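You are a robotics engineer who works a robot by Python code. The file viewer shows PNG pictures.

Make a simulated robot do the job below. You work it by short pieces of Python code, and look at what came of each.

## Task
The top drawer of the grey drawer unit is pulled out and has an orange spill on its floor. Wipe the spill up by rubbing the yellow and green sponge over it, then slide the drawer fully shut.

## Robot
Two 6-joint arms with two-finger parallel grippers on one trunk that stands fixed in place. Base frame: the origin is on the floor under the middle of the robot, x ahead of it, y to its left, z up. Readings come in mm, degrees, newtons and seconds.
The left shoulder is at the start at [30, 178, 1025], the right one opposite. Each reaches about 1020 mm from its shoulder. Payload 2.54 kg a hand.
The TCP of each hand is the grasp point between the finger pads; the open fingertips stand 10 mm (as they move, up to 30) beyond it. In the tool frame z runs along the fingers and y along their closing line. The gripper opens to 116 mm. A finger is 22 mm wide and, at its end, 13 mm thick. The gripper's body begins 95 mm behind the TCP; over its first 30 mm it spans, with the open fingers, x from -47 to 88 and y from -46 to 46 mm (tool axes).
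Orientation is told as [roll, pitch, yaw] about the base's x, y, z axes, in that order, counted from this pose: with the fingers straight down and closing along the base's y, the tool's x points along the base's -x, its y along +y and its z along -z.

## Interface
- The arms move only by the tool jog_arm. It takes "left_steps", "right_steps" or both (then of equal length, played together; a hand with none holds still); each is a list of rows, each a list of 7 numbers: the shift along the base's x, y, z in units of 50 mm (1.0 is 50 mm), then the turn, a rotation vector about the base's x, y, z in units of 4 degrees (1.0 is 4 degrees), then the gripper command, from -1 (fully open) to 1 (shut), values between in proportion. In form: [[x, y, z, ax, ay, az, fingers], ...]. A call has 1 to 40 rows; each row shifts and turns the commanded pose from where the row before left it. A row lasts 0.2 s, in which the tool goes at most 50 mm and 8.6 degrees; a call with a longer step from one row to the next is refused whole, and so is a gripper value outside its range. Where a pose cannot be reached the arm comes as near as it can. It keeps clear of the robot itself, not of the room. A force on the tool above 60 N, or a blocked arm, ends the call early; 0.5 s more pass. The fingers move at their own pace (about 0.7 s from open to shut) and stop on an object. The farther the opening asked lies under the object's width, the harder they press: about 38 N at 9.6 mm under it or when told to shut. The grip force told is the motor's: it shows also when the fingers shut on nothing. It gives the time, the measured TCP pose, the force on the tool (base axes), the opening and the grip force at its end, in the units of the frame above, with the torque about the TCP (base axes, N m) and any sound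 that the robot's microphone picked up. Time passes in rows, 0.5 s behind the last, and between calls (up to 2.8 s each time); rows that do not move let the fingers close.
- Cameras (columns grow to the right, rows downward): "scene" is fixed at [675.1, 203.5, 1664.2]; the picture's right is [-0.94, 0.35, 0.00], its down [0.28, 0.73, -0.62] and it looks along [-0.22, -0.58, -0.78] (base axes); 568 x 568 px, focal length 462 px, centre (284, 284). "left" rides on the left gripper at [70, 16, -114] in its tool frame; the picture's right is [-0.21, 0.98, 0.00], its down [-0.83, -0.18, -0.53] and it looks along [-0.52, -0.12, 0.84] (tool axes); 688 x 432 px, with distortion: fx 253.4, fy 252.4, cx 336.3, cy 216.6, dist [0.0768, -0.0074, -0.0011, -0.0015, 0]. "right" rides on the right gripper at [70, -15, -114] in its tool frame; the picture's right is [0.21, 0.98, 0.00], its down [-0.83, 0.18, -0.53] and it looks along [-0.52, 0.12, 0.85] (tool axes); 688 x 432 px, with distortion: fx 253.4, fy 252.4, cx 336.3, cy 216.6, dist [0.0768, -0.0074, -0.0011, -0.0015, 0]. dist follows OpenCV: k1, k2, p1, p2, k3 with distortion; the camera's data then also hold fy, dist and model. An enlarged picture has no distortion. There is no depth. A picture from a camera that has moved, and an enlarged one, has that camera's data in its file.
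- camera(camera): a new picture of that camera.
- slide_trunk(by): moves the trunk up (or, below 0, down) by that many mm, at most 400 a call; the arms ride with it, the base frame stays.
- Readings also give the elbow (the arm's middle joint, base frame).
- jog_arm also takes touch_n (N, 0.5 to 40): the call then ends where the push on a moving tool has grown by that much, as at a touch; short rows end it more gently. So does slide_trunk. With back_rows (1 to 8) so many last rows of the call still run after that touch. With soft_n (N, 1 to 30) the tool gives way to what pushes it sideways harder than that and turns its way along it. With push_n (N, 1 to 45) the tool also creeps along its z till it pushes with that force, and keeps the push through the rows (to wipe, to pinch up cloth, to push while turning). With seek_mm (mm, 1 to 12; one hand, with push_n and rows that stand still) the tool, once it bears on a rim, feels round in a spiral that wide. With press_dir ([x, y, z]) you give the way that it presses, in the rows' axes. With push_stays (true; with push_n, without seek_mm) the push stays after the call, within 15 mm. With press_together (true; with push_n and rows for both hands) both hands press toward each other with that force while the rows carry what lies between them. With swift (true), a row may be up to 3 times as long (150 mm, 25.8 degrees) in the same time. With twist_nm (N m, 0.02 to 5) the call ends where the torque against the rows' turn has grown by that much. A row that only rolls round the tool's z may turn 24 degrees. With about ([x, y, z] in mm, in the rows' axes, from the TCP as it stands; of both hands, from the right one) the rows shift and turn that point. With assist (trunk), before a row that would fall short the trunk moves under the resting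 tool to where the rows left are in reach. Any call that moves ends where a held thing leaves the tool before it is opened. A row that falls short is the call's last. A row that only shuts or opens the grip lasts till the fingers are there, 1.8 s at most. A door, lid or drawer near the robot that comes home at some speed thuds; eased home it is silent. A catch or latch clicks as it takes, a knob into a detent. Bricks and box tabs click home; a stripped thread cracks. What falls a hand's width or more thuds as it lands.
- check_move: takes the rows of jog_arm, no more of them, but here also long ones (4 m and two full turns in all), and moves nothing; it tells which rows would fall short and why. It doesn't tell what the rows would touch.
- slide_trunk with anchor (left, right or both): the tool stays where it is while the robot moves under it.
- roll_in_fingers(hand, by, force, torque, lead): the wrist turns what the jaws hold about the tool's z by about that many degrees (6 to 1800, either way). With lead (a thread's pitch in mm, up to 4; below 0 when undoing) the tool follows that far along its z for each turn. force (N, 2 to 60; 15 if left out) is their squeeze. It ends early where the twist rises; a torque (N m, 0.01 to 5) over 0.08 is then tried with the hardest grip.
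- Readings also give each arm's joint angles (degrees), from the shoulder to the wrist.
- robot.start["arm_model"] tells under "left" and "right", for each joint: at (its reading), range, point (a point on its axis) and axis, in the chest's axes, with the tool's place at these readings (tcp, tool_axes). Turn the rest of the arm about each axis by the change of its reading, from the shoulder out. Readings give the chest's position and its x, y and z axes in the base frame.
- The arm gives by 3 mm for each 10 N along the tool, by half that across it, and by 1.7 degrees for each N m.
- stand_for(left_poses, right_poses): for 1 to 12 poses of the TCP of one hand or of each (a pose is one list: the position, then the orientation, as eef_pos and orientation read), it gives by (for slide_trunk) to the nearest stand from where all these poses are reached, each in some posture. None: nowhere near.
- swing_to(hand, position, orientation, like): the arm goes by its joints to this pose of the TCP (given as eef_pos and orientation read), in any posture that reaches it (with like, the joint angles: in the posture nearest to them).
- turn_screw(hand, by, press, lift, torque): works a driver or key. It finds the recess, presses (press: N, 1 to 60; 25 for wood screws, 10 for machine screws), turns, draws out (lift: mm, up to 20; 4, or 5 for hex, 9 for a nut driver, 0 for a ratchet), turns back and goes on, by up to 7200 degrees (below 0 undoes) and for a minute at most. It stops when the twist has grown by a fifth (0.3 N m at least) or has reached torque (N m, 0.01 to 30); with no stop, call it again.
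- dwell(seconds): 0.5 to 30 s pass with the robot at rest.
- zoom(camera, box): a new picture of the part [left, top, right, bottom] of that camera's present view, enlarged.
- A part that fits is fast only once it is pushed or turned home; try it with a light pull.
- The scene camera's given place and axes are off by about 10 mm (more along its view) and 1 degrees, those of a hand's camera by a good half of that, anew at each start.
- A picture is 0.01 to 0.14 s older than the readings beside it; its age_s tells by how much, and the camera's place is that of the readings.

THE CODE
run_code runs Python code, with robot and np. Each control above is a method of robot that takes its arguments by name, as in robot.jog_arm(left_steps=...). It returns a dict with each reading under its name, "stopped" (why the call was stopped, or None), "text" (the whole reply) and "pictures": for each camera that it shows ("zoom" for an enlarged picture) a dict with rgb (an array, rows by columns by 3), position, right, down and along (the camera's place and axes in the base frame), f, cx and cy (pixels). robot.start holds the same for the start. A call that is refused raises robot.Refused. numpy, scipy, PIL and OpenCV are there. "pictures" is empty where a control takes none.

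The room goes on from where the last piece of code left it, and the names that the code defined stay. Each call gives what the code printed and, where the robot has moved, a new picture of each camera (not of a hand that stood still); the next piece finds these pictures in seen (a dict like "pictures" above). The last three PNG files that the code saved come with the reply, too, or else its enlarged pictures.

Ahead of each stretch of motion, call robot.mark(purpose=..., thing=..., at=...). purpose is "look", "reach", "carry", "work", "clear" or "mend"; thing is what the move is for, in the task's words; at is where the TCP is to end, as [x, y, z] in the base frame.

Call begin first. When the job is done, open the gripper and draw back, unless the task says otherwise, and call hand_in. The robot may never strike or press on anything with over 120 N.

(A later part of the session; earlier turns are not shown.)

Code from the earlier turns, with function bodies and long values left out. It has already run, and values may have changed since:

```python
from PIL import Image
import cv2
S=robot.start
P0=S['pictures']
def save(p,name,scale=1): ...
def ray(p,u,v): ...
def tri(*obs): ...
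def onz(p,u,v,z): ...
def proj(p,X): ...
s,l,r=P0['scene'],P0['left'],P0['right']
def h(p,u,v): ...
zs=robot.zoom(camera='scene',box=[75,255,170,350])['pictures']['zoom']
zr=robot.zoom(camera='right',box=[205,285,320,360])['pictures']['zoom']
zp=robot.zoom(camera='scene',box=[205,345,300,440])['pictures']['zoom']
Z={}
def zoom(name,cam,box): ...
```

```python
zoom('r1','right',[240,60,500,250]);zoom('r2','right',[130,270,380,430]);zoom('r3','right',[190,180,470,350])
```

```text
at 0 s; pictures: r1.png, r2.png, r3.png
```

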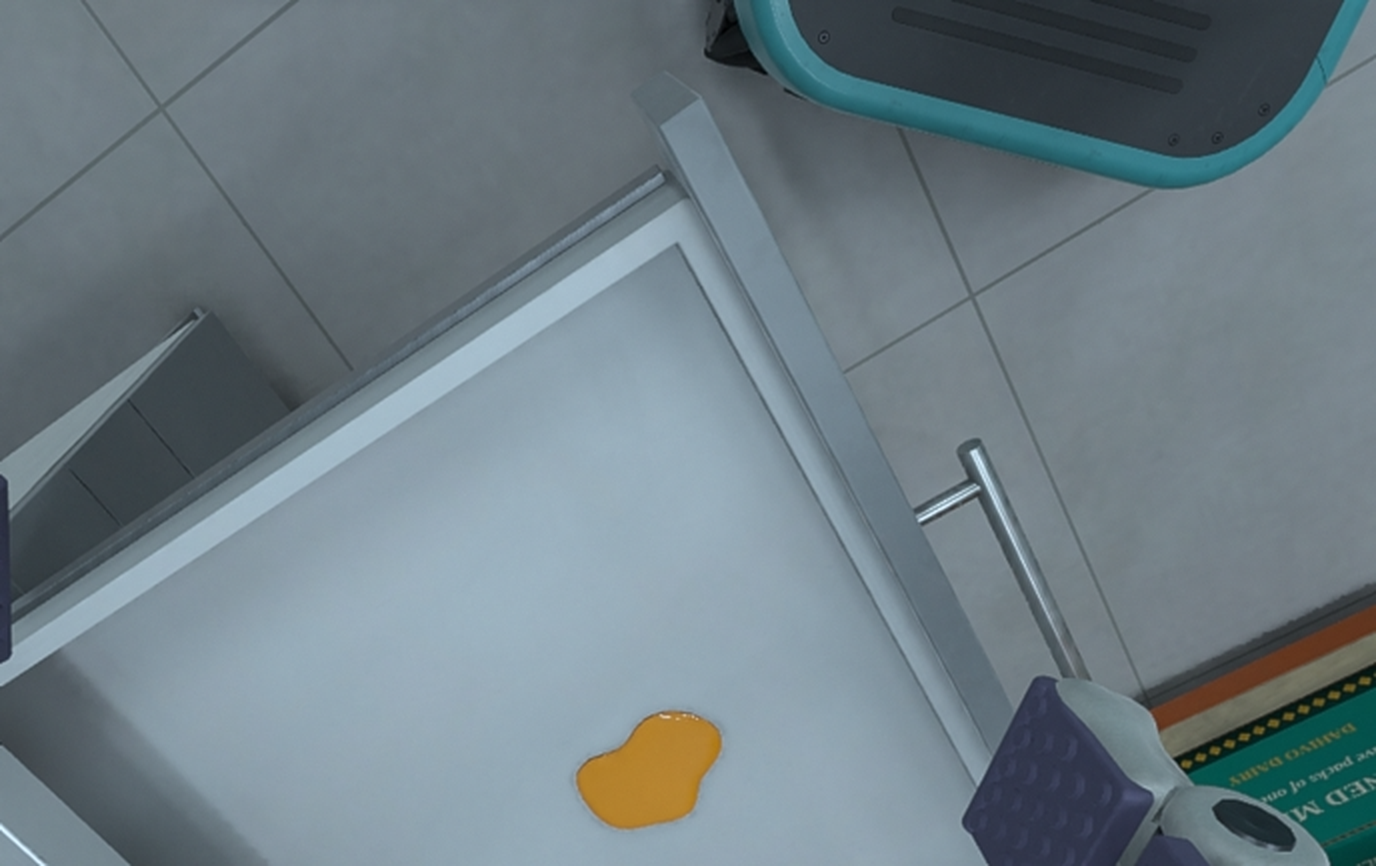

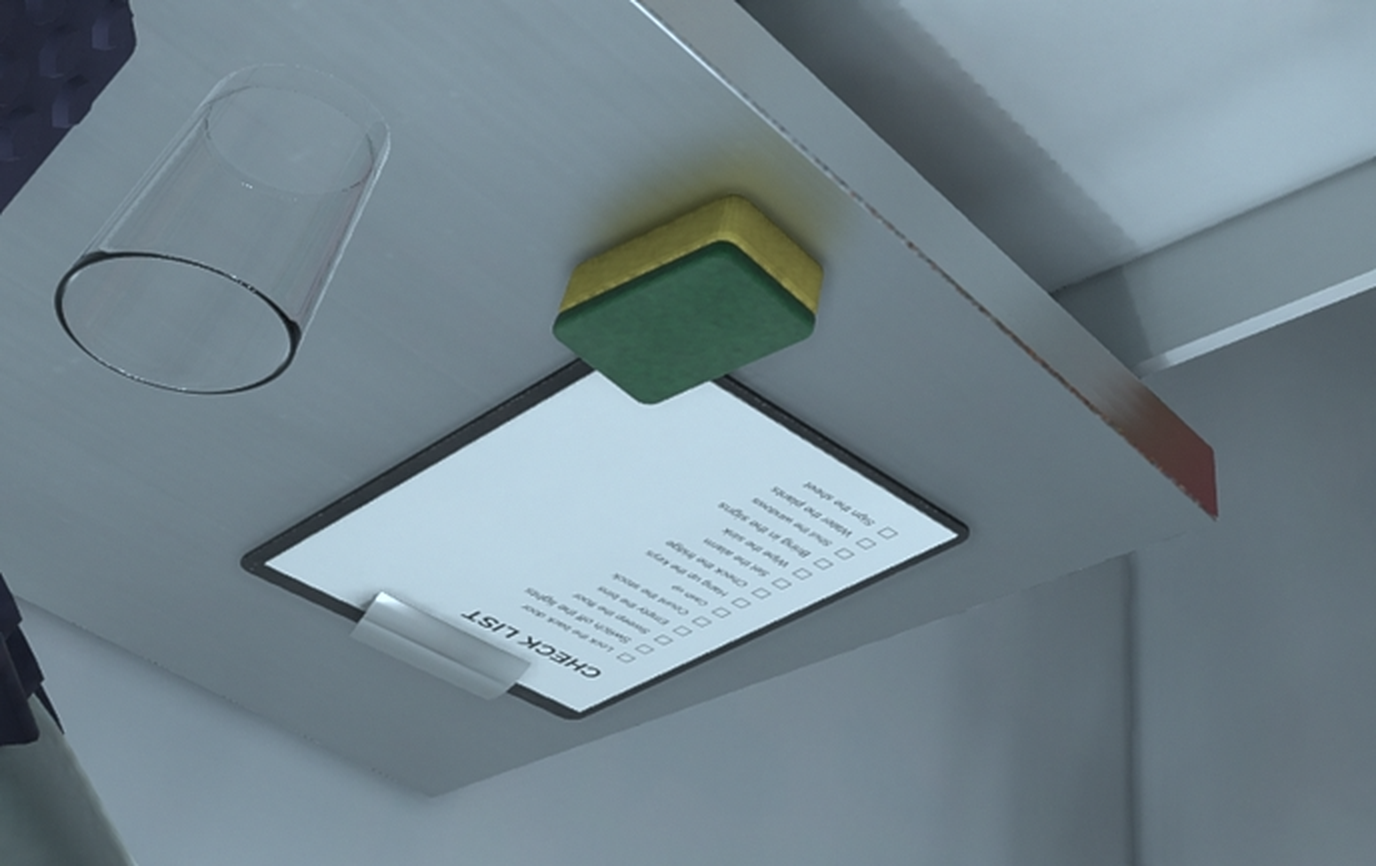

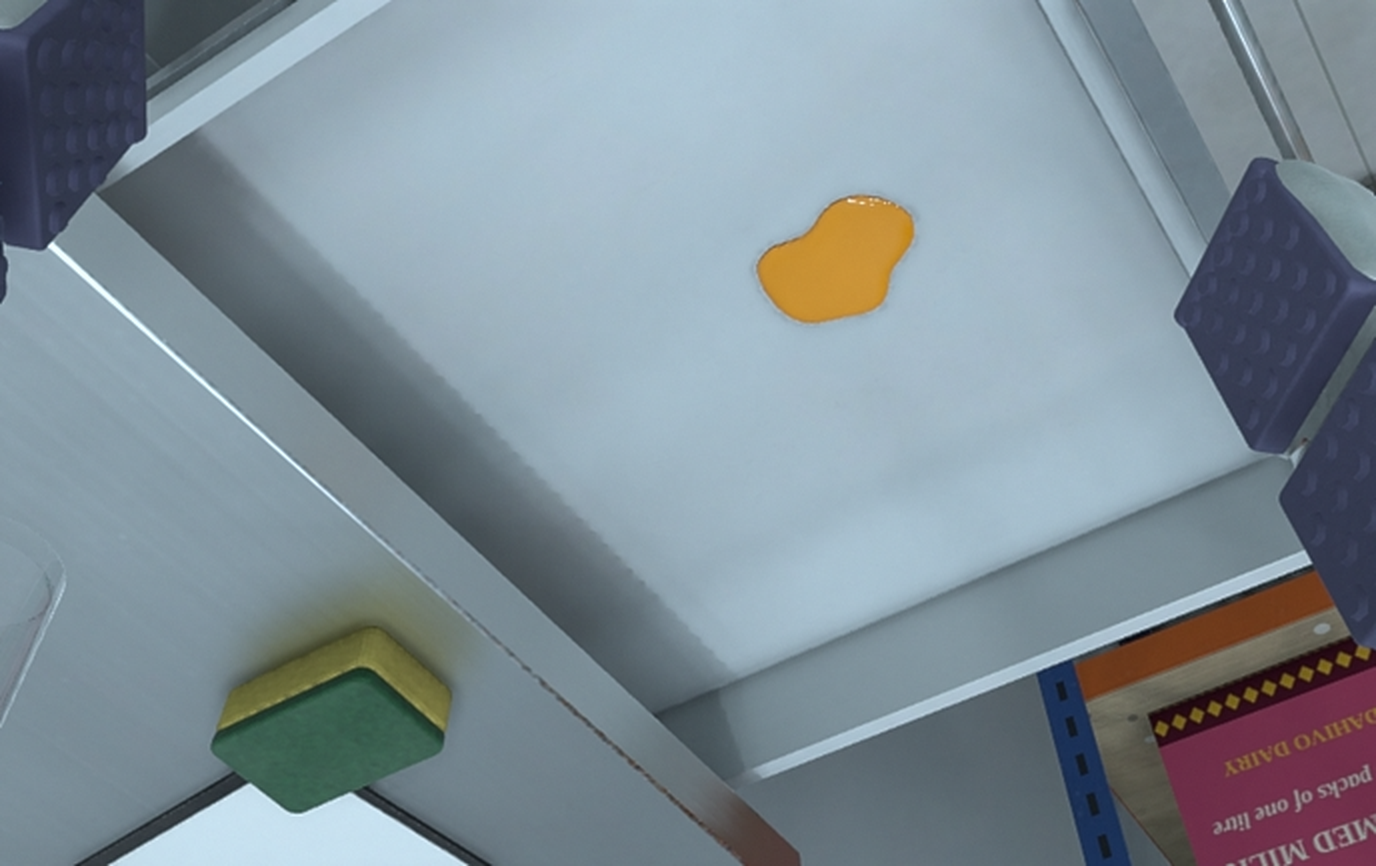

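```python
from scipy.optimize import least_squares
from scipy.spatial.transform import Rotation as Rot
def omask(p):
    hsv=cv2.cvtColor(np.asarray(p['rgb']).astype('uint8'),cv2.COLOR_RGB2HSV)
    return ((hsv[...,0]>8)&(hsv[...,0]<24)&(hsv[...,1]>110)&(hsv[...,2]>90)).astype('uint8')
def blob(p,u,v):
    m=cv2.morphologyEx(omask(p),cv2.MORPH_CLOSE,np.ones((5,5)))
    n,lab,st,c=cv2.connectedComponentsWithStats(m);k=lab[int(v),int(u)]
    return c[k],(lab==k).astype('uint8')
def H(n,u,v): return h(Z[n],u,v)
def inter(a,b,c,d):
    L=np.cross(np.cross([*a,1],[*b,1]),np.cross([*c,1],[*d,1]));return L[:2]/L[2]
OBS={
'paperA':[H('s1',177,296),H('l3',633,521),H('r2',957,533)],
'box1':[H('s1',162,207),H('l3',566,537),H('r2',887,533)],
'paperB':[H('l3',461,791),H('r2',580,712)],
'topP':[H('s1',299,650),H('l3',871,438),H('r2',1217,519)],
'topPb':[H('s1',347,694),H('l3',877,376),H('r2',1214,449)],
'topM':[H('s3',838,395),H('l2',178,210)],
'topMb':[H('s3',851,455),H('l2',258,169)],
'hP':[H('s2',739,603),H('l1',743,393)],
'hM':[H('l1',343,102),H('r1',970,447)],
'postP':[H('s2',657,504),H('l1',665,440)],
'postM':[H('s2',824,106),H('l1',350,224)],
'spill':[(Z['s2'],*blob(Z['s2'],145,68)[0]),(Z['l1'],*blob(Z['l1'],182,318)[0]),(Z['r3'],*blob(Z['r3'],418,130)[0])],
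'floorA':[H('l1',822,147),H('s2',*inter((460,1015),(697,1136),(1053,850),(965,1136)))],
'screw':[H('s2',1063,464),H('r1',824,37)],
'innerP':[H('s2',328,972),H('l1',923,708)],
'panelP':[H('s2',292,1131),H('l1',1020,757)],
'glass':[H('s3',280,331),H('l2',326,718),H('r2',178,323)],
'sponge':[(zs,268,256),(zr,313,246)],
}
W={'glass':.2,'sponge':.3,'floorA':.5}
cams=['scene','left','right']
def corr(p,E):
    e=E[p['cam']];A=np.array([p['right'],p['down'],p['along']]).T
    A2=A@Rot.from_rotvec(np.radians(e[3:])).as_matrix()
    q=dict(p);q['position']=p['position']+A@e[:3];q['right'],q['down'],q['along']=A2.T;return q
SAME=[('topP','topM'),('topPb','topMb'),('hP','hM'),('postP','hP'),('postM','hM'),('paperA','paperB'),('paperA','box1')]
FIXZ={'floorA':(0,1)}
def fit(verbose=True):
    names=list(OBS);X0=np.array([tri(*OBS[n])[0] for n in names])
    def unpack(x): return {c:x[6*i:6*i+6] for i,c in enumerate(cams)},dict(zip(names,x[18:].reshape(-1,3)))
    def res(x):
        E,X=unpack(x);R=[]
        for n in names:
            for p,u,v in OBS[n]:
                R+=list((proj(corr(p,E),X[n])-[u,v])/p['f']/0.001*W.get(n,1))
        R+=list(E['scene']/[7,7,12,.7,.7,.7])
        for c in cams[1:]:R+=list(E[c]/[4,4,5,.45,.45,.45])
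        for a,b in SAME:R.append((X[a][2]-X[b][2])/.7)
        for a,b in [('topP','topPb'),('topM','topMb')]:R+=list((X[a]-X[b])[:2]/1.5)
        for a,(z,sg) in FIXZ.items():R.append((X[a][2]-z)/sg)
        return np.array(R)
    o=least_squares(res,np.r_[np.zeros(18),X0.ravel()]);E,X=unpack(o.x)
    sd=np.sqrt(np.diag(np.linalg.inv(o.jac.T@o.jac)))[18:].reshape(-1,3)
    if verbose:
        print(o.cost,{c:e.round(2) for c,e in E.items()})
        for i,n in enumerate(names):print(n,X[n].round(1),sd[i].round(1),tri(*[(corr(p,E),u,v) for p,u,v in OBS[n]])[1])
    return E,X
E,X=fit()
for a,b in [('topP','topM'),('hP','hM'),('postP','postM')]:
    d=X[a]-X[b];print(a,np.linalg.norm(d),np.degrees(np.arctan2(d[1],d[0])))
```

```text
14.70540663800405 {'scene': array([-4.21, 10.37,  7.47,  0.83, -1.05,  0.18]), 'left': array([ -0.42,  -0.9 , -12.16,   0.16,  -0.05,  -0.15]), 'right': array([-2.7 ,  0.14,  6.44,  0.27,  0.03,  0.73])}
paperA [ 999.9 -321.5  870.3] [6.5 4.6 5.3] [0.6, 0.8, 0.3]
box1 [1004.4 -357.9  870.7] [6.6 4.7 5.3] [0.3, 0.1, 0.3]
paperB [1232.3 -512.1  870.4] [9.3 6.3 5.4] [0.2, 0.2]
topP [ 969.  -190.   865.5] [6.2 4.3 5.2] [0.2, 0.2, 0.2]
topPb [ 969.3 -189.2  828.1] [6.2 4.4 5.5] [0.4, 0.4, 0.6]
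topM [ 541.3 -612.2  865.5] [4.2 6.6 5.2] [0.3, 0.3]
topMb [ 540.5 -612.2  828. ] [4.2 6.6 5.5] [0.0, 0.0]
hP [521.2 -23.2 758.7] [3.7 3.8 5.4] [0.1, 0.1]
hM [ 378.5 -163.1  758.6] [3.5 3.5 5.3] [0.1, 0.1]
postP [533.7 -62.9 758.7] [3.7 3.7 5.4] [0.2, 0.2]
postM [ 419.4 -176.2  758.6] [3.5 3.6 5.4] [0.1, 0.1]
spill [ 604.5 -251.   723.6] [4.1 3.8 5.8] [0.8, 0.9, 0.4]
floorA [426.9 120.3   0. ] [5.9 6.2 1. ] [1.5, 1.5]
screw [ 233.7 -164.4  230.6] [ 5.4  5.1 11.3] [0.0, 0.0]
innerP [681.   39.  793.5] [4.4 4.2 5.3] [0.1, 0.1]
panelP [702.   78.1 824.2] [4.5 4.3 5.1] [0.1, 0.1]
glass [ 752.  -629.3  957.2] [5.9 6.3 5.2] [0.2, 0.8, 0.6]
sponge [ 811.6 -464.3  896.4] [6.1 5.  5.6] [0.1, 0.1]
topP 600.9990368920246 44.63113753474892
hP 199.77379669948428 44.4498455212206
postP 160.97618346046582 44.752332669777346
at 0 s; pictures: none, as the robot has not moved
```

```python
def ortho(p,c,z,half=80,res=4):
    p=corr(p,E);n=int(2*half*res)
    g=(np.arange(n)-n/2)/res
    Y,Xx=np.meshgrid(c[1]-g,c[0]-g)   # up = +x, left = +y
    Pn=np.stack([Xx,Y,np.full_like(Y,z)],-1)-p['position']
    C=np.stack([Pn@p['right'],Pn@p['down'],Pn@p['along']],-1)
    if 'dist' in p and p['dist'] is not None:
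        K=np.array([[p['f'],0,p['cx']],[0,p.get('fy',p['f']),p['cy']],[0,0,1]])
        uv=cv2.projectPoints(C.reshape(-1,3),np.zeros(3),np.zeros(3),K,np.array(p['dist'],float))[0].reshape(n,n,2)
    else: uv=np.stack([p['cx']+p['f']*C[...,0]/C[...,2],p['cy']+p['f']*C[...,1]/C[...,2]],-1)
    im=cv2.remap(np.asarray(p['rgb']).astype('uint8'),uv[...,0].astype('f4'),uv[...,1].astype('f4'),cv2.INTER_LINEAR)
    return im,Xx,Y
def green_rect(im,Xx,Y):
    f=im.astype(int);m=((f[...,1]>f[...,0]+14)&(f[...,1]>f[...,2]+5)).astype('uint8')
    m=cv2.morphologyEx(m,cv2.MORPH_OPEN,np.ones((5,5)))
    n,lab,st,c=cv2.connectedComponentsWithStats(m);k=1+np.argmax(st[1:,4]);m=lab==k
    return cv2.minAreaRect(np.stack([Xx[m],Y[m]],1).astype('f4'))
ims=[]
for p in (zs,zr):
    o=ortho(p,X['sponge'],895);ims.append(o[0]);print(green_rect(*o))
Image.fromarray(np.hstack(ims)).save('o1.png')
ims=[ortho(p,X['sponge'],868,160,2)[0] for p in (Z['s3'],Z['r2'])]
Image.fromarray(np.hstack(ims)).save('o2.png')
im,Xx,Y=ortho(zp,X['spill'],723.6);Image.fromarray(im).save('o3.png')
m=omask({'rgb':im})>0;SP=np.stack([Xx[m],Y[m]],1)
print(cv2.minAreaRect(SP.astype('f4')),m.sum()/16)
th=np.radians(-45.4);D=np.array([np.cos(th),np.sin(th),0]);T=np.array([-D[1],D[0],0])
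print('spill D',(SP@D[:2]).min(),(SP@D[:2]).max(),'T',(SP@T[:2]).min(),(SP@T[:2]).max())
for n in X:print(n,round(X[n]@D,1),round(X[n]@T,1),round(X[n][2],1))
cl=onz(corr(Z['r2'],E),*H('r2',*inter((240,560),(580,358),(970,527),(730,375)))[1:],868);print('clipboard corner',cl,cl@D,cl@T)
for hand in('left','right'):
    print(hand,robot.stand_for(**{hand+'_poses':[[812,-464,885,0,0,-48],[812,-464,960,0,0,-48],[604,-251,742,0,0,-48],[440,-85,790,0,0,-45],[735,-380,790,0,0,-45]]})['text'])
```

```text
((811.293701171875, -466.11474609375), (65.4615249633789, 100.56974792480469), 41.92853546142578)
((814.302001953125, -464.60821533203125), (71.1978988647461, 106.11221313476562), 43.84266662597656)
((605.6060791015625, -247.79595947265625), (68.37369537353516, 89.60496520996094), 53.67317199707031) 4556.4375
spill D 557.6111754847323 646.3262314636241 T 220.4743502742658 291.8703561495024
paperA 931.0 486.2 870.3
box1 960.1 463.9 870.7
paperB 1229.9 517.9 870.4
topP 815.7 556.6 865.5
topPb 815.3 557.3 828.1
topM 816.0 -44.4 865.5
topMb 815.4 -45.0 828.0
hP 382.5 354.8 758.7
hM 382.0 155.0 758.6
postP 419.5 335.9 758.7
postM 419.9 174.9 758.6
spill 603.2 254.2 723.6
floorA 214.1 388.4 0.0
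screw 281.2 51.0 230.6
innerP 450.4 512.2 793.5
panelP 437.3 554.7 824.2
glass 976.1 93.6 957.2
sponge 900.5 251.9 896.4
clipboard corner [ 853.7 -487.8  868. ] 946.7543665763783 265.3463762114735
left by: None
right by: None
at 0 s; pictures: scene, o1.png, o2.png, o3.png
```

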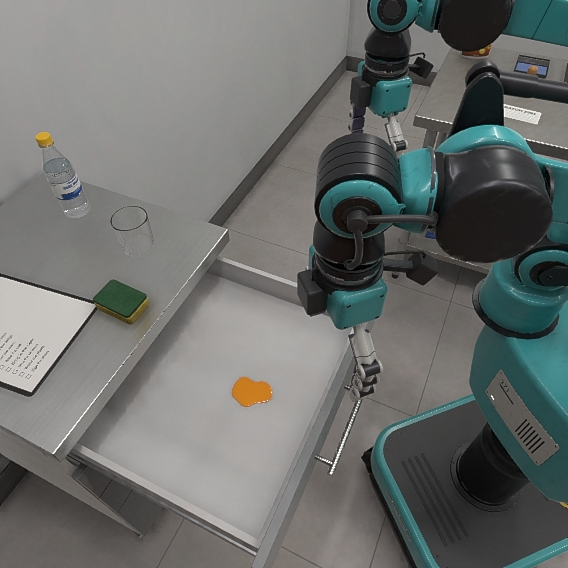

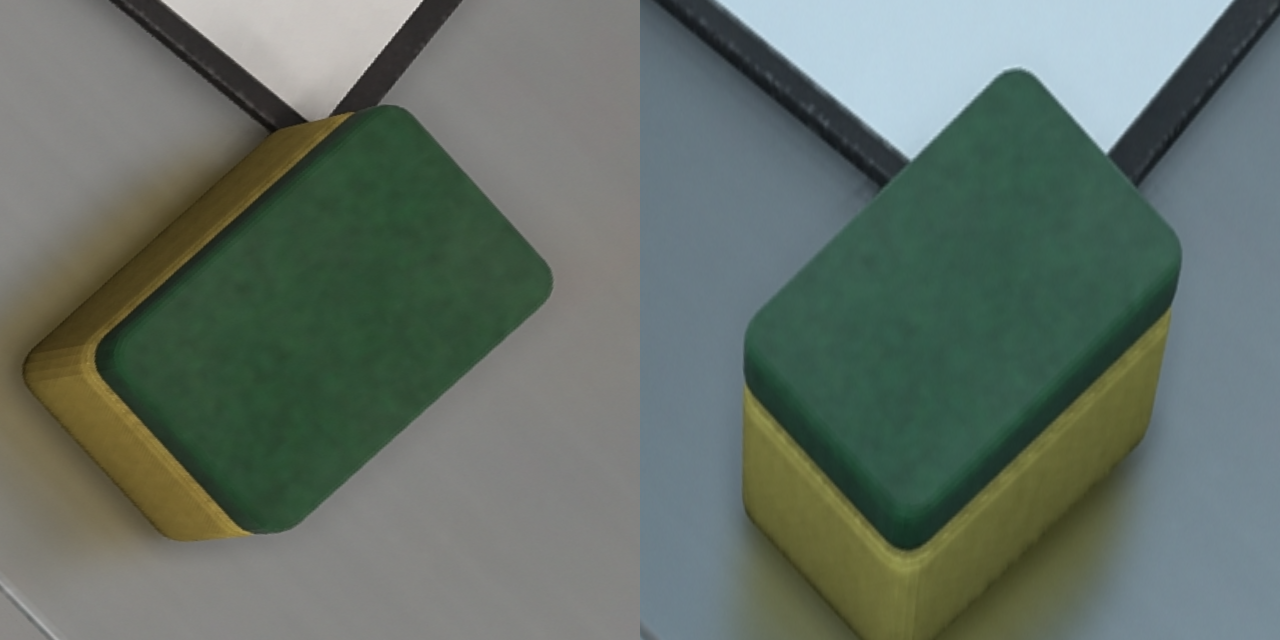

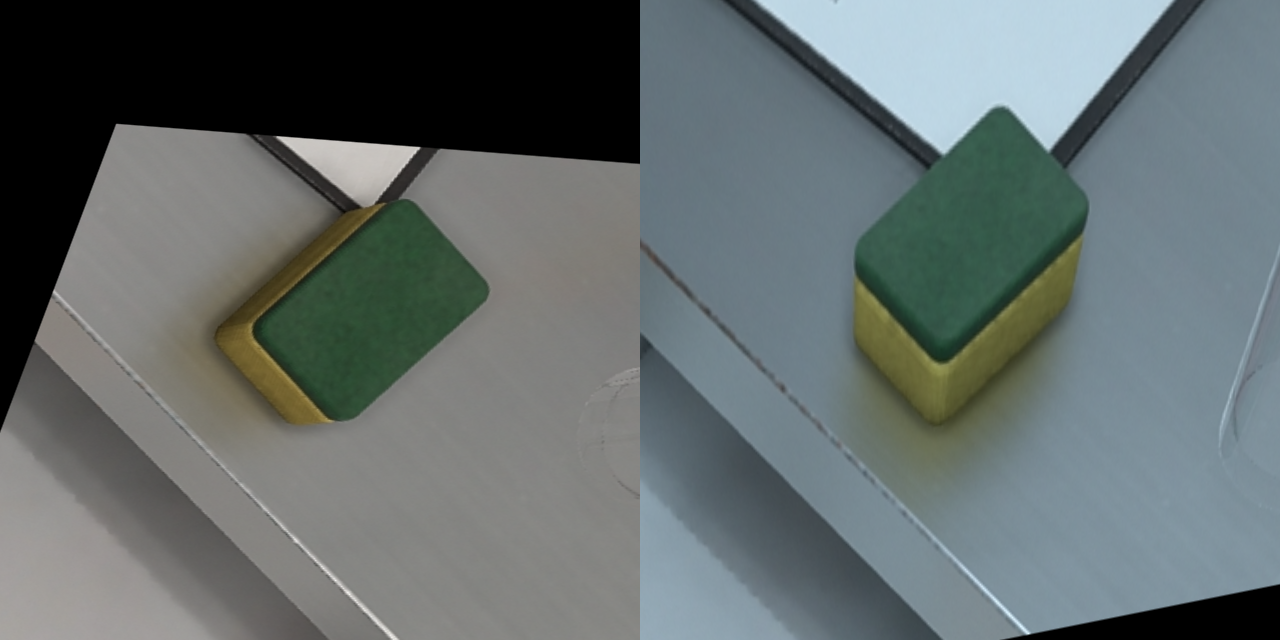

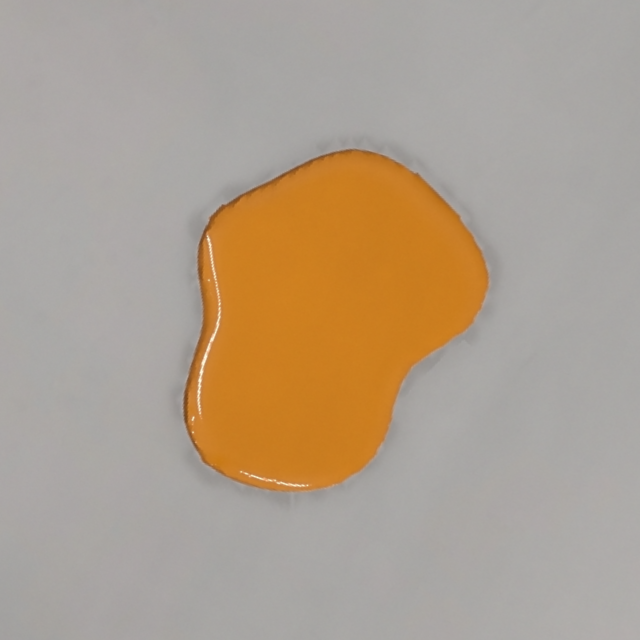

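```python
def Rof(o): return Rot.from_euler('xyz',o,degrees=True)
def gw(w): return float(np.clip(1-2*w/116,-1,1))
def DT(d,t,z): return d*D+t*T+np.array([0,0,z])
def rows_from(poses):
    R=[]
    for (p0,r0,g0),(p1,r1,g1) in zip(poses[:-1],poses[1:]):
        R.append([float(a) for a in [*((np.array(p1)-p0)/50),*((r1*r0.inv()).as_rotvec(degrees=True)/4),g1]])
    return R
last=S
def cur(hand): return np.array(last[hand+'_eef_pos'],float),Rof(last[hand+'_orientation'])
for tilt in (18,22,26,30):
    Rg=Rof([0,-tilt,-48]);p,R=cur('right')
    ps=[(p,R,-1)]+[(np.array(q,float),Rg,-.5) for q in ([790,-441,960],[806,-459,896],[790,-441,940],DT(620,254,920),DT(603,254,752),DT(590,320,752),DT(590,190,752),DT(620,320,752))]
    print(tilt,robot.check_move(right_steps=rows_from(ps))['text'])
# finger geometry from the right hand camera
R0=np.diag([-1,1,-1.])
def toolray(p,u,v,pos,ori):
    o,d=ray(p,u,v);M=Rof(ori).as_matrix()@R0
    return M.T@(o-pos),M.T@d
for nm,(u,v),y in [('r3',(1263,158),58),('r3',(1175,317),58),('r3',(1255,450),58)]:
    for pp in (Z[nm],corr(Z[nm],E)):
        o,d=toolray(pp,u/2,v/2,np.array(S['right_eef_pos']),S['right_orientation']);print((o+d*(y-o[1])/d[1]).round(1),end=' ')
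    print()
for (u,v),y in [((439,331),-58),((442,406),-58),((893,419),58),((857,482),58)]:
    o,d=toolray(r,u/2,v/2,np.array(S['right_eef_pos']),S['right_orientation']);print(o.round(1),(o+d*(y-o[1])/d[1]).round(1))
```

```text
18 every row is in reach
22 every row is in reach
26 every row is in reach
30 every row is in reach
[12.6 58.   2.4] [ 7.2 58.  10.5] 
[-10.3  58.    3.4] [-16.5  58.   12.1] 
[ -8.5  58.  -20.8] [-15.   58.  -12.6] 
[  68.4  -14.9 -116.1] [ 14.3 -58.   -2.5]
[  68.4  -14.9 -116.1] [ -6.2 -58.   -2.2]
[  68.4  -14.9 -116.1] [12.6 58.   2.2]
[  68.4  -14.9 -116.1] [-10.1  58.    3.2]
at 0 s; pictures: scene
```

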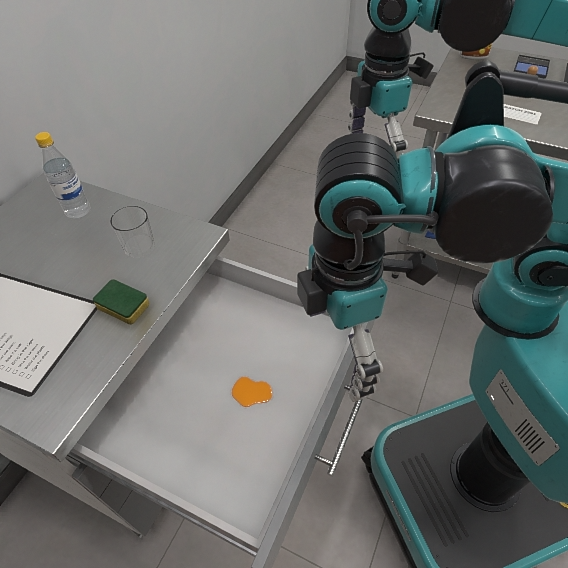

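```python
from scipy.spatial.transform import Slerp
def smooth_path(pts,blend=40):
    pts=[np.array(p,float) for p in pts];out=[pts[0]]
    for i in range(1,len(pts)-1):
        a,b,c=pts[i-1],pts[i],pts[i+1];la,lc=np.linalg.norm(b-a),np.linalg.norm(c-b)
        bl=blend[i-1] if hasattr(blend,'__len__') else blend
        p=b+(a-b)*min(bl/la,.5);q=b+(c-b)*min(bl/lc,.5)
        for t in np.linspace(0,1,21):out.append((1-t)**2*p+2*t*(1-t)*b+t*t*q)
    out.append(pts[-1]);out=np.array(out)
    return out,np.r_[0,np.cumsum(np.linalg.norm(np.diff(out,axis=0),axis=1))]
def ss(x): x=np.clip(x,0,1);return x*x*(3-2*x)
def plan(p0,Ra,wps,Rb,g0,g1,vmax=40,blend=40,ramp=3,rot=(0,1),grip=(0,1),nmin=2):
    P,sl=smooth_path([p0]+list(wps),blend);L=sl[-1];n=nmin
    while True:
        i=np.arange(n);w=np.minimum(1,np.minimum(i+1,n-i)/(ramp+1));f=np.r_[0,np.cumsum(w)]/w.sum()
        fr=ss((f-rot[0])/(rot[1]-rot[0]));ang=(Rb*Ra.inv()).magnitude()*180/np.pi
        if L/w.sum()<=vmax and np.diff(fr).max()*ang<8.3:break
        n+=1
    sp=Slerp([0,1],Rot.concatenate([Ra,Rb]))
    return [(np.array([np.interp(a*L,sl,P[:,k]) for k in range(3)]),sp(b),g0+(g1-g0)*float(np.clip((a-grip[0])/(grip[1]-grip[0]),0,1))) for a,b in zip(f,fr)]
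def show(o,hand):
    print('stopped:',o['stopped'])
    for k in o:
        if k.startswith(hand) or k in('clock','chest position') or 'sound' in k:print(' ',k,o[k])
Rg=Rof([0,-22,-48]);p,R=cur('right')
pre=np.array([790,-441,955.])
rows=rows_from(plan(p,R,[[720,-415,1050],pre],Rg,-1,gw(90),vmax=45,blend=120,rot=(0,.9),grip=(.2,.8)))
print(len(rows),robot.check_move(right_steps=rows)['text'])
robot.mark(purpose='reach',thing='yellow and green sponge',at=list(pre))
last=robot.jog_arm(right_steps=rows);print(last['text'])
```

```text
16 every row is in reach
clock: 4.5
left_eef_pos: [517.8, -55.7, 1159.0]
left_orientation: [0.1, 0.1, 0.0]
left_wrist_force: [-0.7, -0.2, -0.5]
left_moment: [0.04, 0.0, 0.01]
left_width: 116.0
left_grip_force: 0.2
left_joint angles: [-25.6, 18.5, 0.0, 82.0, -0.1, 89.9, 25.6]
left_elbow: [130.2, 128.7, 1360.1]
right_eef_pos: [790.5, -439.6, 958.4]
right_orientation: [0.0, -21.7, -48.0]
right_wrist_force: [-0.2, -0.5, 0.0]
right_moment: [0.01, 0.01, -0.01]
right_width: 89.6
right_grip_force: 0.1
right_joint angles: [15.6, 57.2, 0.0, 94.6, -12.0, 71.5, 34.3]
right_elbow: [316.6, -256.3, 1212.8]
right joints allow a turn about the tool's z of: [130.0, -200.0]
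trunk travel left (down, up): [-73.0, 467.0]
chest position: [3.1, 0.3, 1023.6]
chest axes: [[1.0, 0.0, -0.0034], [0.0, 1.0, 0.0012], [0.0034, -0.0012, 1.0]]
at 4 s; pictures: scene, right
```

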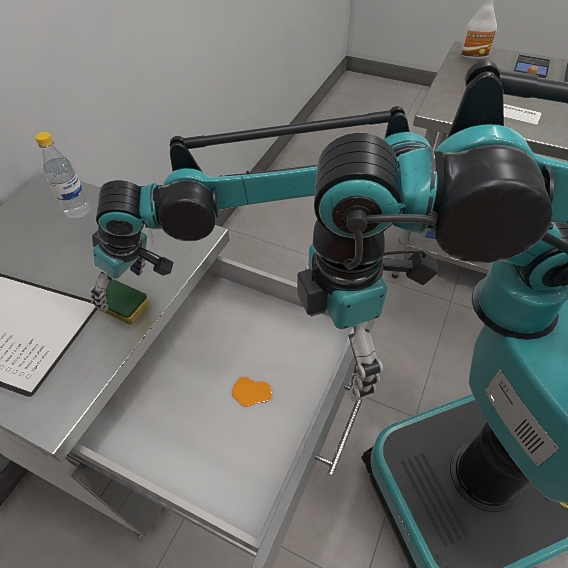

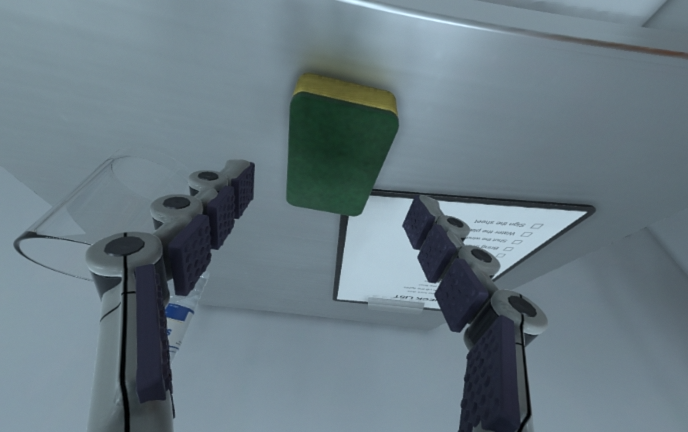

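```python
rA=seen['right'];rA['cam']='right';poseA=(np.array(last['right_eef_pos']),last['right_orientation'])
zoom('a1','right',[200,55,470,235]);zoom('a2','right',[320,160,620,330]);zoom('a3','scene',[70,230,180,340])
print(poseA, toolray(rA,336,216,*poseA))
```

```text
(array([ 790.5, -439.6,  958.4]), [0.0, -21.7, -48.0]) (array([  68.93932481,  -15.65963764, -116.01153065]), array([-0.51920147,  0.11628061,  0.84670458]))
at 4 s; pictures: a1.png, a2.png, a3.png
```

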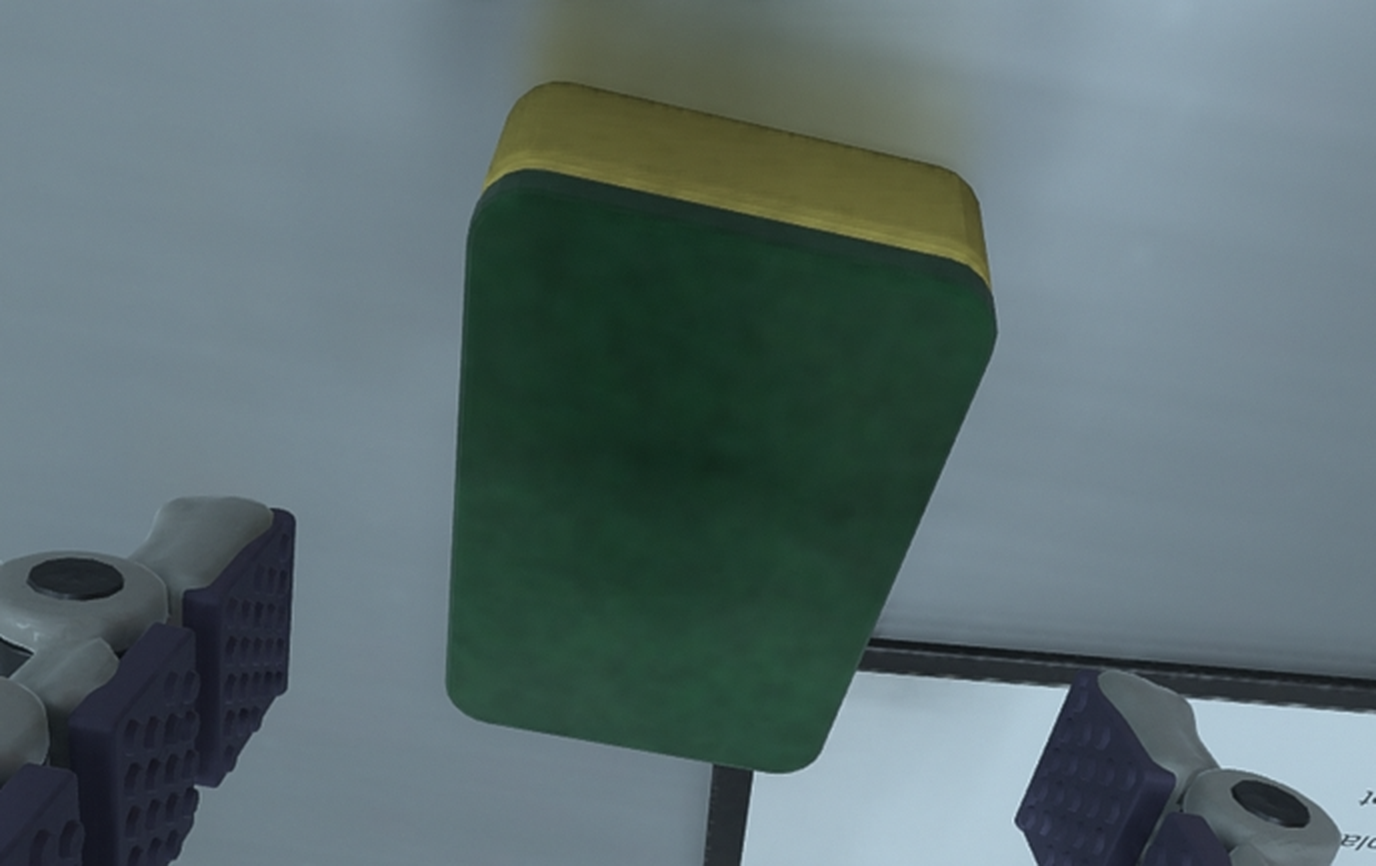

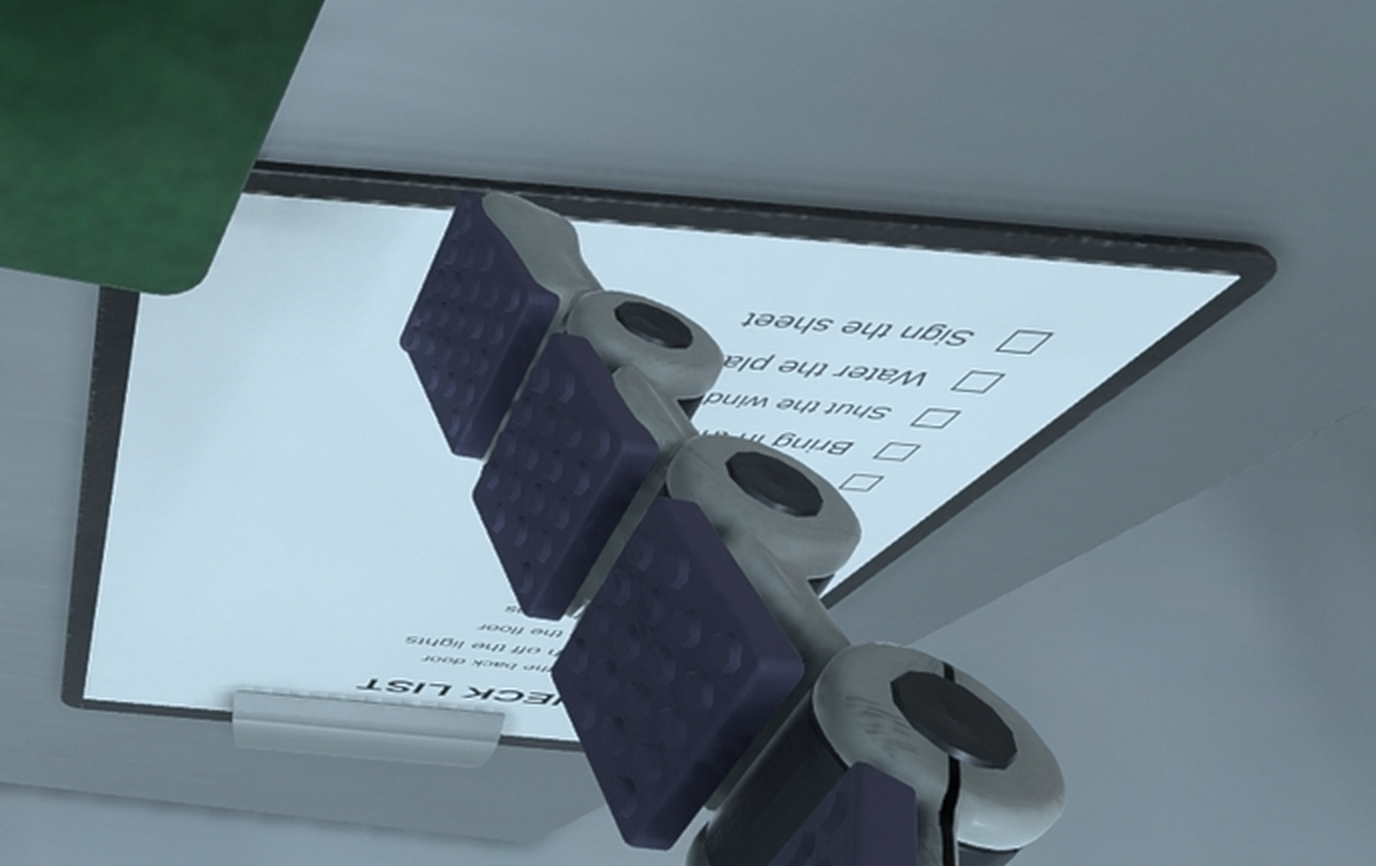

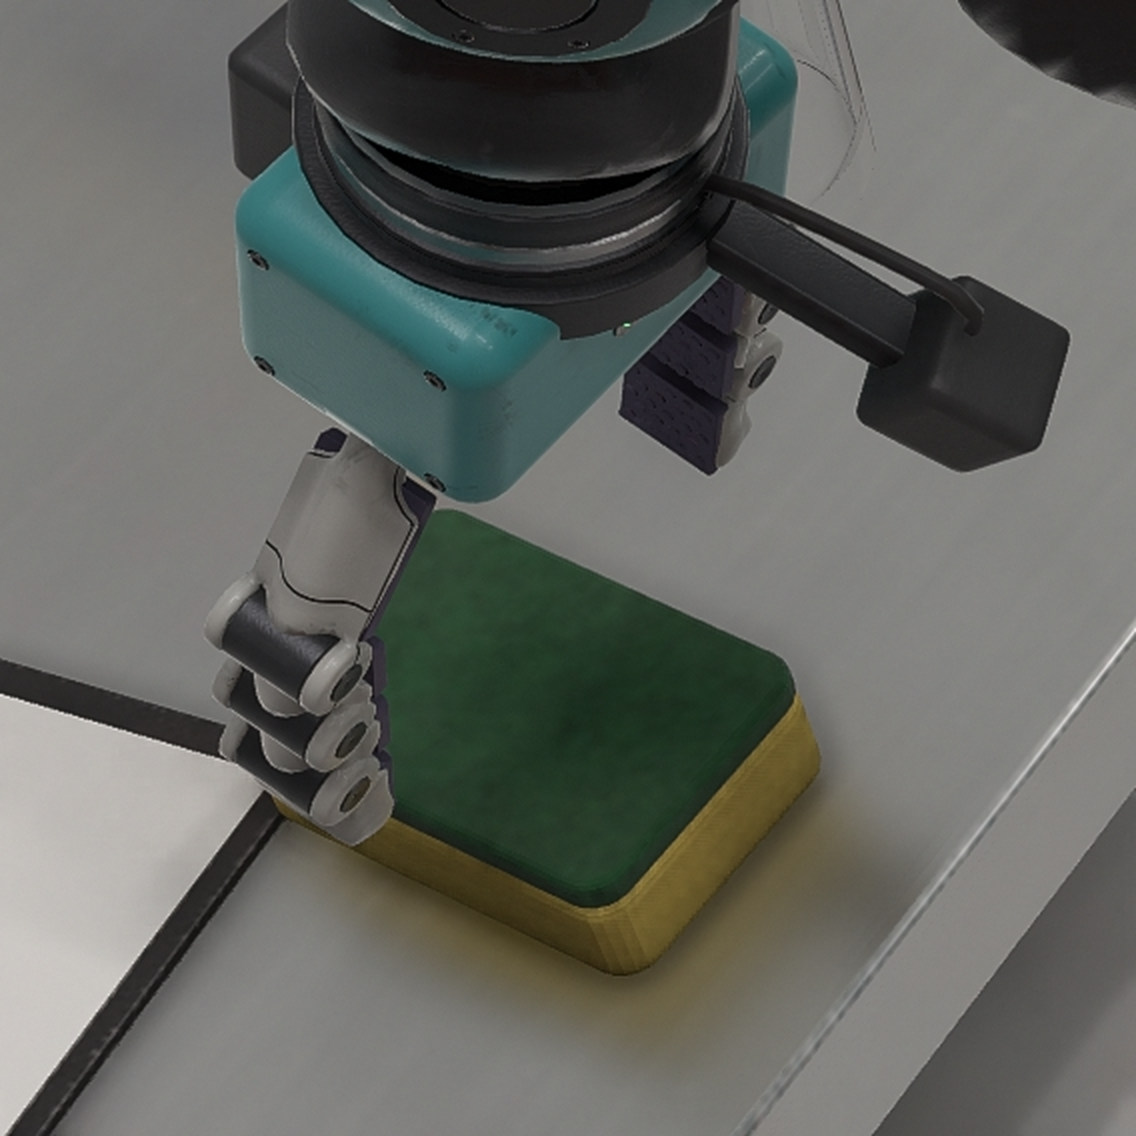

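```python
OBS['paperA'].append(H('a2',1240,276));OBS['box1'].append(H('a2',1024,342))
OBS['paperC']=[H('a2',84,699),H('r2',264,564)]
OBS['paperD']=[H('a2',*inter((84,699),(139,293),(243,194),(1240,276))),H('r2',*inter((264,564),(594,371),(957,533),(712,381))),(zs,*inter((0,260),(118,295),(0,477),(125,310)))]
SAME+=[('paperA','paperC'),('paperA','paperD')]
OBS['f1']=[H('a1',293,511),H('a3',713,474)];OBS['f2']=[H('a1',287,692),H('a3',620,413)]
def fit2():
    names=list(OBS);X0=np.array([tri(*OBS[n])[0] for n in names])
    M=Rof(poseA[1]).as_matrix()@R0
    def unpack(x): return {c:x[6*i:6*i+6] for i,c in enumerate(cams)},dict(zip(names,x[21:].reshape(-1,3)))
    def res(x):
        E,X=unpack(x);R=[];fx,fy,fz=x[18:21]
        for n in names:
            for p,u,v in OBS[n]:
                R+=list((proj(corr(p,E),X[n])-[u,v])/p['f']/0.0012*W.get(n,1)*(.5 if p['position'][0]>690 else 1))
        R+=list(E['scene']/[7,7,12,.7,.7,.7])
        for c in cams[1:]:R+=list(E[c]/[4,4,7,.45,.45,.45])
        for a,b in SAME:R.append((X[a][2]-X[b][2])/.7)
        for a,b in [('topP','topPb'),('topM','topMb')]:R+=list((X[a]-X[b])[:2]/1.5)
        for a,(z,sg) in FIXZ.items():R.append((X[a][2]-z)/sg)
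        F=lambda a,b:poseA[0]+M@np.array([a*fx,b*fy,fz])
        R+=list((X['f1']-F(1,-1))/.7)+list((X['f2']-F(-1,-1))/.7)
        for a,o in((1,H('a1',1080,672)),(-1,H('a1',1016,822))):R+=list((proj(corr(o[0],E),F(a,1))-o[1:])/o[0]['f']/0.005)
        R+=[(fx-10.5)/1,(fy-45.3)/1]
        return np.array(R)
    o=least_squares(res,np.r_[np.zeros(18),10.5,45,15,X0.ravel()]);E,X=unpack(o.x)
    sd=np.sqrt(np.diag(np.linalg.inv(o.jac.T@o.jac)))
    print(o.cost,{c:e.round(2) for c,e in E.items()},'finger',o.x[18:21].round(1),sd[18:21].round(1));sd=sd[21:].reshape(-1,3)
    for i,n in enumerate(names):print(n,X[n].round(1),sd[i].round(1),tri(*[(corr(p,E),u,v) for p,u,v in OBS[n]])[1])
    return E,X
E,X=fit2()
for a,b in [('topP','topM'),('hP','hM'),('postP','postM'),('paperA','paperD'),('paperC','paperD')]:
    d=X[a]-X[b];print(a,np.linalg.norm(d),np.degrees(np.arctan2(d[1],d[0])))
ims=[]
for p in (zs,Z['a1']):
    o=ortho(p,X['sponge'],X['sponge'][2]);ims.append(o[0]);print(green_rect(*o))
Image.fromarray(np.hstack(ims)).save('o1.png')
```

```text
14.480946752578635 {'scene': array([ 2.61,  9.71, 11.86,  0.75, -1.19,  0.03]), 'left': array([  0.14,  -3.81, -14.9 ,   0.18,   0.13,  -0.34]), 'right': array([ 0.35, -0.39,  6.87,  0.16,  0.28,  0.5 ])} finger [10.8 44.8 18.1] [0.4 0.8 4.2]
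paperA [ 991.1 -314.2  875.4] [2.  1.6 3.5] [0.6, 0.8, 0.4, 0.2]
box1 [ 995.6 -350.   875.8] [2.  1.6 3.5] [0.1, 0.1, 0.4, 0.4]
paperB [1221.7 -501.4  875.5] [3.3 2.5 3.6] [0.4, 0.4]
topP [ 960.1 -184.2  870.8] [2.2 1.7 3.7] [0.3, 0.3, 0.3]
topPb [ 960.4 -183.5  833.7] [2.3 1.7 3.8] [0.5, 0.3, 0.7]
topM [ 538.8 -603.   870.7] [1.1 3.  3.8] [0.4, 0.4]
topMb [ 538.  -603.1  833.7] [1.1 3.  3.9] [0.1, 0.1]
hP [516.7 -21.2 763.7] [2.3 1.8 4.2] [0.1, 0.1]
hM [ 375.9 -160.5  763.6] [1.8 1.6 4.1] [0.1, 0.1]
postP [529.2 -60.4 763.8] [2.2 1.7 4.2] [0.2, 0.2]
postM [ 416.4 -173.2  763.6] [1.8 1.6 4.2] [0.2, 0.2]
spill [ 600.1 -246.3  729.4] [1.8 1.5 4.2] [0.7, 0.8, 0.4]
floorA [422.  121.9   0. ] [4.3 4.  1. ] [1.3, 1.3]
screw [ 233.2 -161.5  240.5] [2.6 2.9 7.9] [0.3, 0.3]
innerP [674.6  41.1 799. ] [2.6 1.8 4.3] [0.1, 0.1]
panelP [695.2  79.9 829.5] [2.6 1.8 4.2] [0.1, 0.1]
glass [ 747.4 -620.2  960.6] [3.7 4.2 4.6] [0.1, 0.5, 0.5]
sponge [ 805.6 -456.6  900.6] [4.  2.7 5. ] [0.1, 0.1]
paperC [1089.7 -664.4  875.3] [2.8 2.6 3.5] [0.2, 0.2]
paperD [ 857.8 -477.2  875.5] [1.5 1.5 3.6] [0.6, 0.2, 0.8]
f1 [ 754.8 -467.   937.3] [0.9 1.5 3.9] [0.2, 0.2]
f2 [ 768.7 -482.   945.6] [0.9 1.7 3.8] [0.1, 0.1]
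topP 594.065679064947 44.82383950008585
hP 198.11432669421777 44.70826682759054
postP 159.58626234355535 44.9913277156072
paperA 210.5500004221807 50.712778306243166
paperC 298.00080810259027 -38.917674427889914
((804.987548828125, -457.13238525390625), (64.6087875366211, 99.28369140625), 42.17470932006836)
((806.2723999023438, -457.4190368652344), (65.19244384765625, 101.49188995361328), 42.87890625)
at 4 s; pictures: o1.png
```

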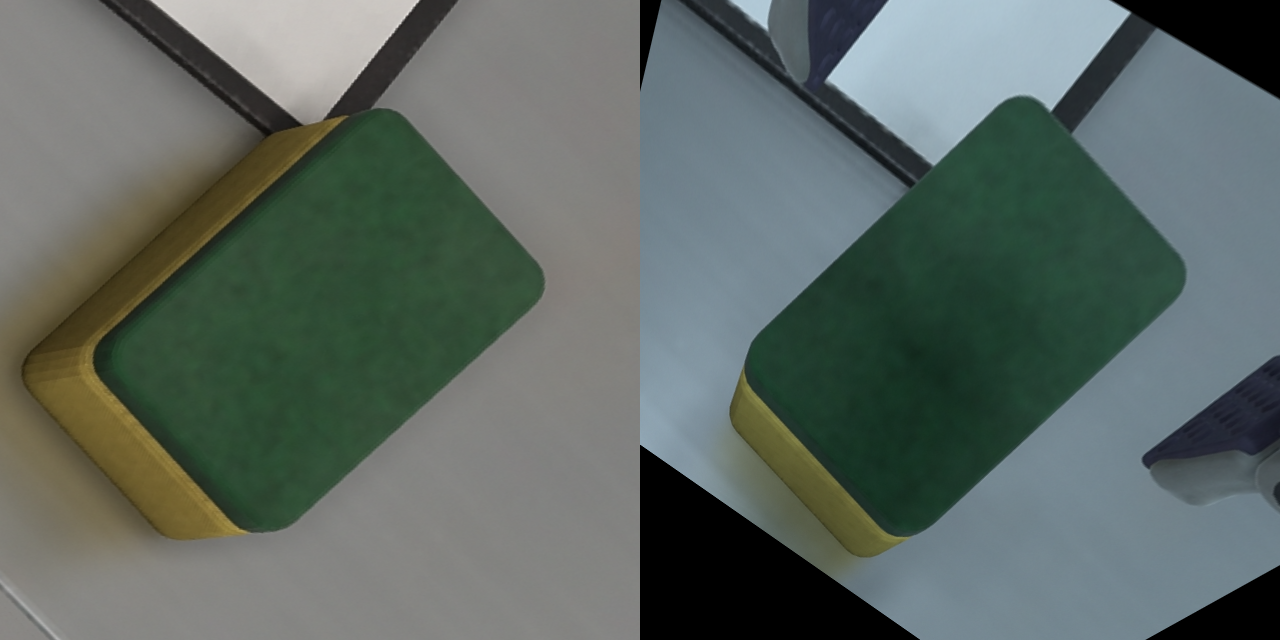

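```python
a1=corr(Z['a1'],E);u=np.array([np.cos(np.radians(-47.5)),np.sin(np.radians(-47.5)),0])
b=onz(a1,750/2,123/2,870.8);print('near bottom edge',b@u)
for z in (899,901,903,905):print(z,onz(a1,750/2,236/2,z)@u,onz(a1,630/2,748/2,z)@u)
print(np.array([806,-458,0])@u)
Rg=Rof([0,-22,-47.6]);p,R=cur('right')
G=np.array([803,-454.6,903.5])
rows=rows_from(plan(p,R,[G],Rg,gw(90),gw(90),vmax=18,ramp=2))
robot.mark(purpose='reach',thing='yellow and green sponge',at=list(G))
last=robot.jog_arm(right_steps=rows);show(last,'right')
```

```text
near bottom edge 835.3097344397289
899 834.4188329226373 934.6531257729722
901 833.2947076000162 932.0424051722442
903 832.170582277395 929.4316845715164
905 831.0464569547738 926.8946917044693
882.1987275972589
stopped: None
  clock 6.1
  right_eef_pos [802.3, -454.7, 901.4]
  right_orientation [-0.2, -22.3, -47.8]
  right_wrist_force [0.2, -0.1, 1.0]
  right_moment [0.03, 0.01, 0.01]
  right_width 89.6
  right_grip_force 0.1
  right_joint angles [16.3, 63.0, 0.0, 99.5, -12.3, 71.0, 33.6]
  right_elbow [332.6, -267.7, 1186.2]
  right joints allow a turn about the tool's z of [140.0, -200.0]
  chest position [3.4, 0.1, 1023.6]
at 6 s; pictures: scene, right
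```

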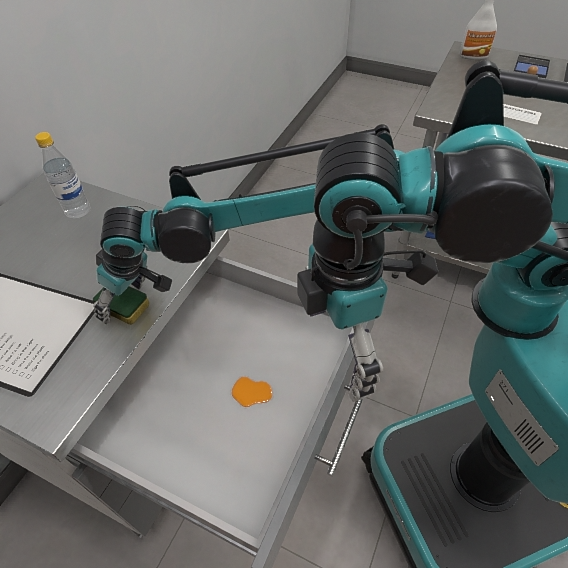

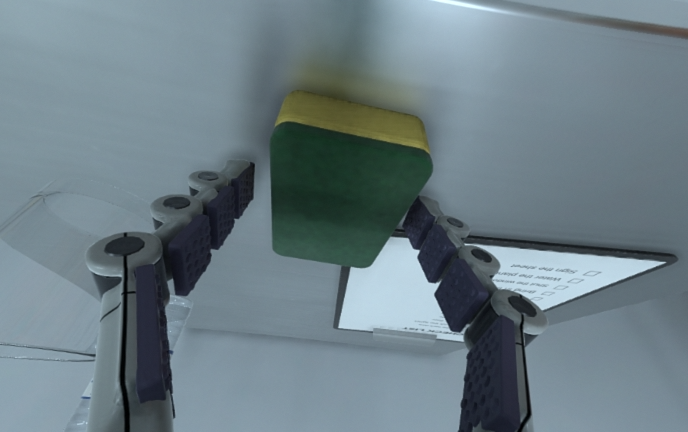

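```python
robot.mark(purpose='reach',thing='yellow and green sponge',at=[802.5,-454.7,904])
last=robot.jog_arm(right_steps=[[0,0,.06,0,0,0,gw(74)],[0,0,0,0,0,0,gw(62)],[0,0,0,0,0,0,gw(53)],[0,0,0,0,0,0,gw(53)]]);show(last,'right')
zoom('b1','right',[200,70,480,280]);zoom('b2','scene',[75,260,170,355])
```

```text
stopped: None
  clock 7.3
  right_eef_pos [803.7, -455.7, 905.0]
  right_orientation [-0.1, -22.1, -47.5]
  right_wrist_force [-1.2, 0.3, -0.1]
  right_mean force [-0.08, 0.12, 0.28]
  right_moment [0.03, 0.03, -0.01]
  right_width 53.1
  right_grip_force 4.6
  right_joint angles [16.3, 62.8, 0.0, 98.9, -12.0, 71.0, 33.1]
  right_elbow [329.4, -265.7, 1185.0]
  right joints allow a turn about the tool's z of [140.0, -200.0]
  chest position [3.3, 0.2, 1023.6]
at 7 s; pictures: scene, right, b1.png, b2.png
```

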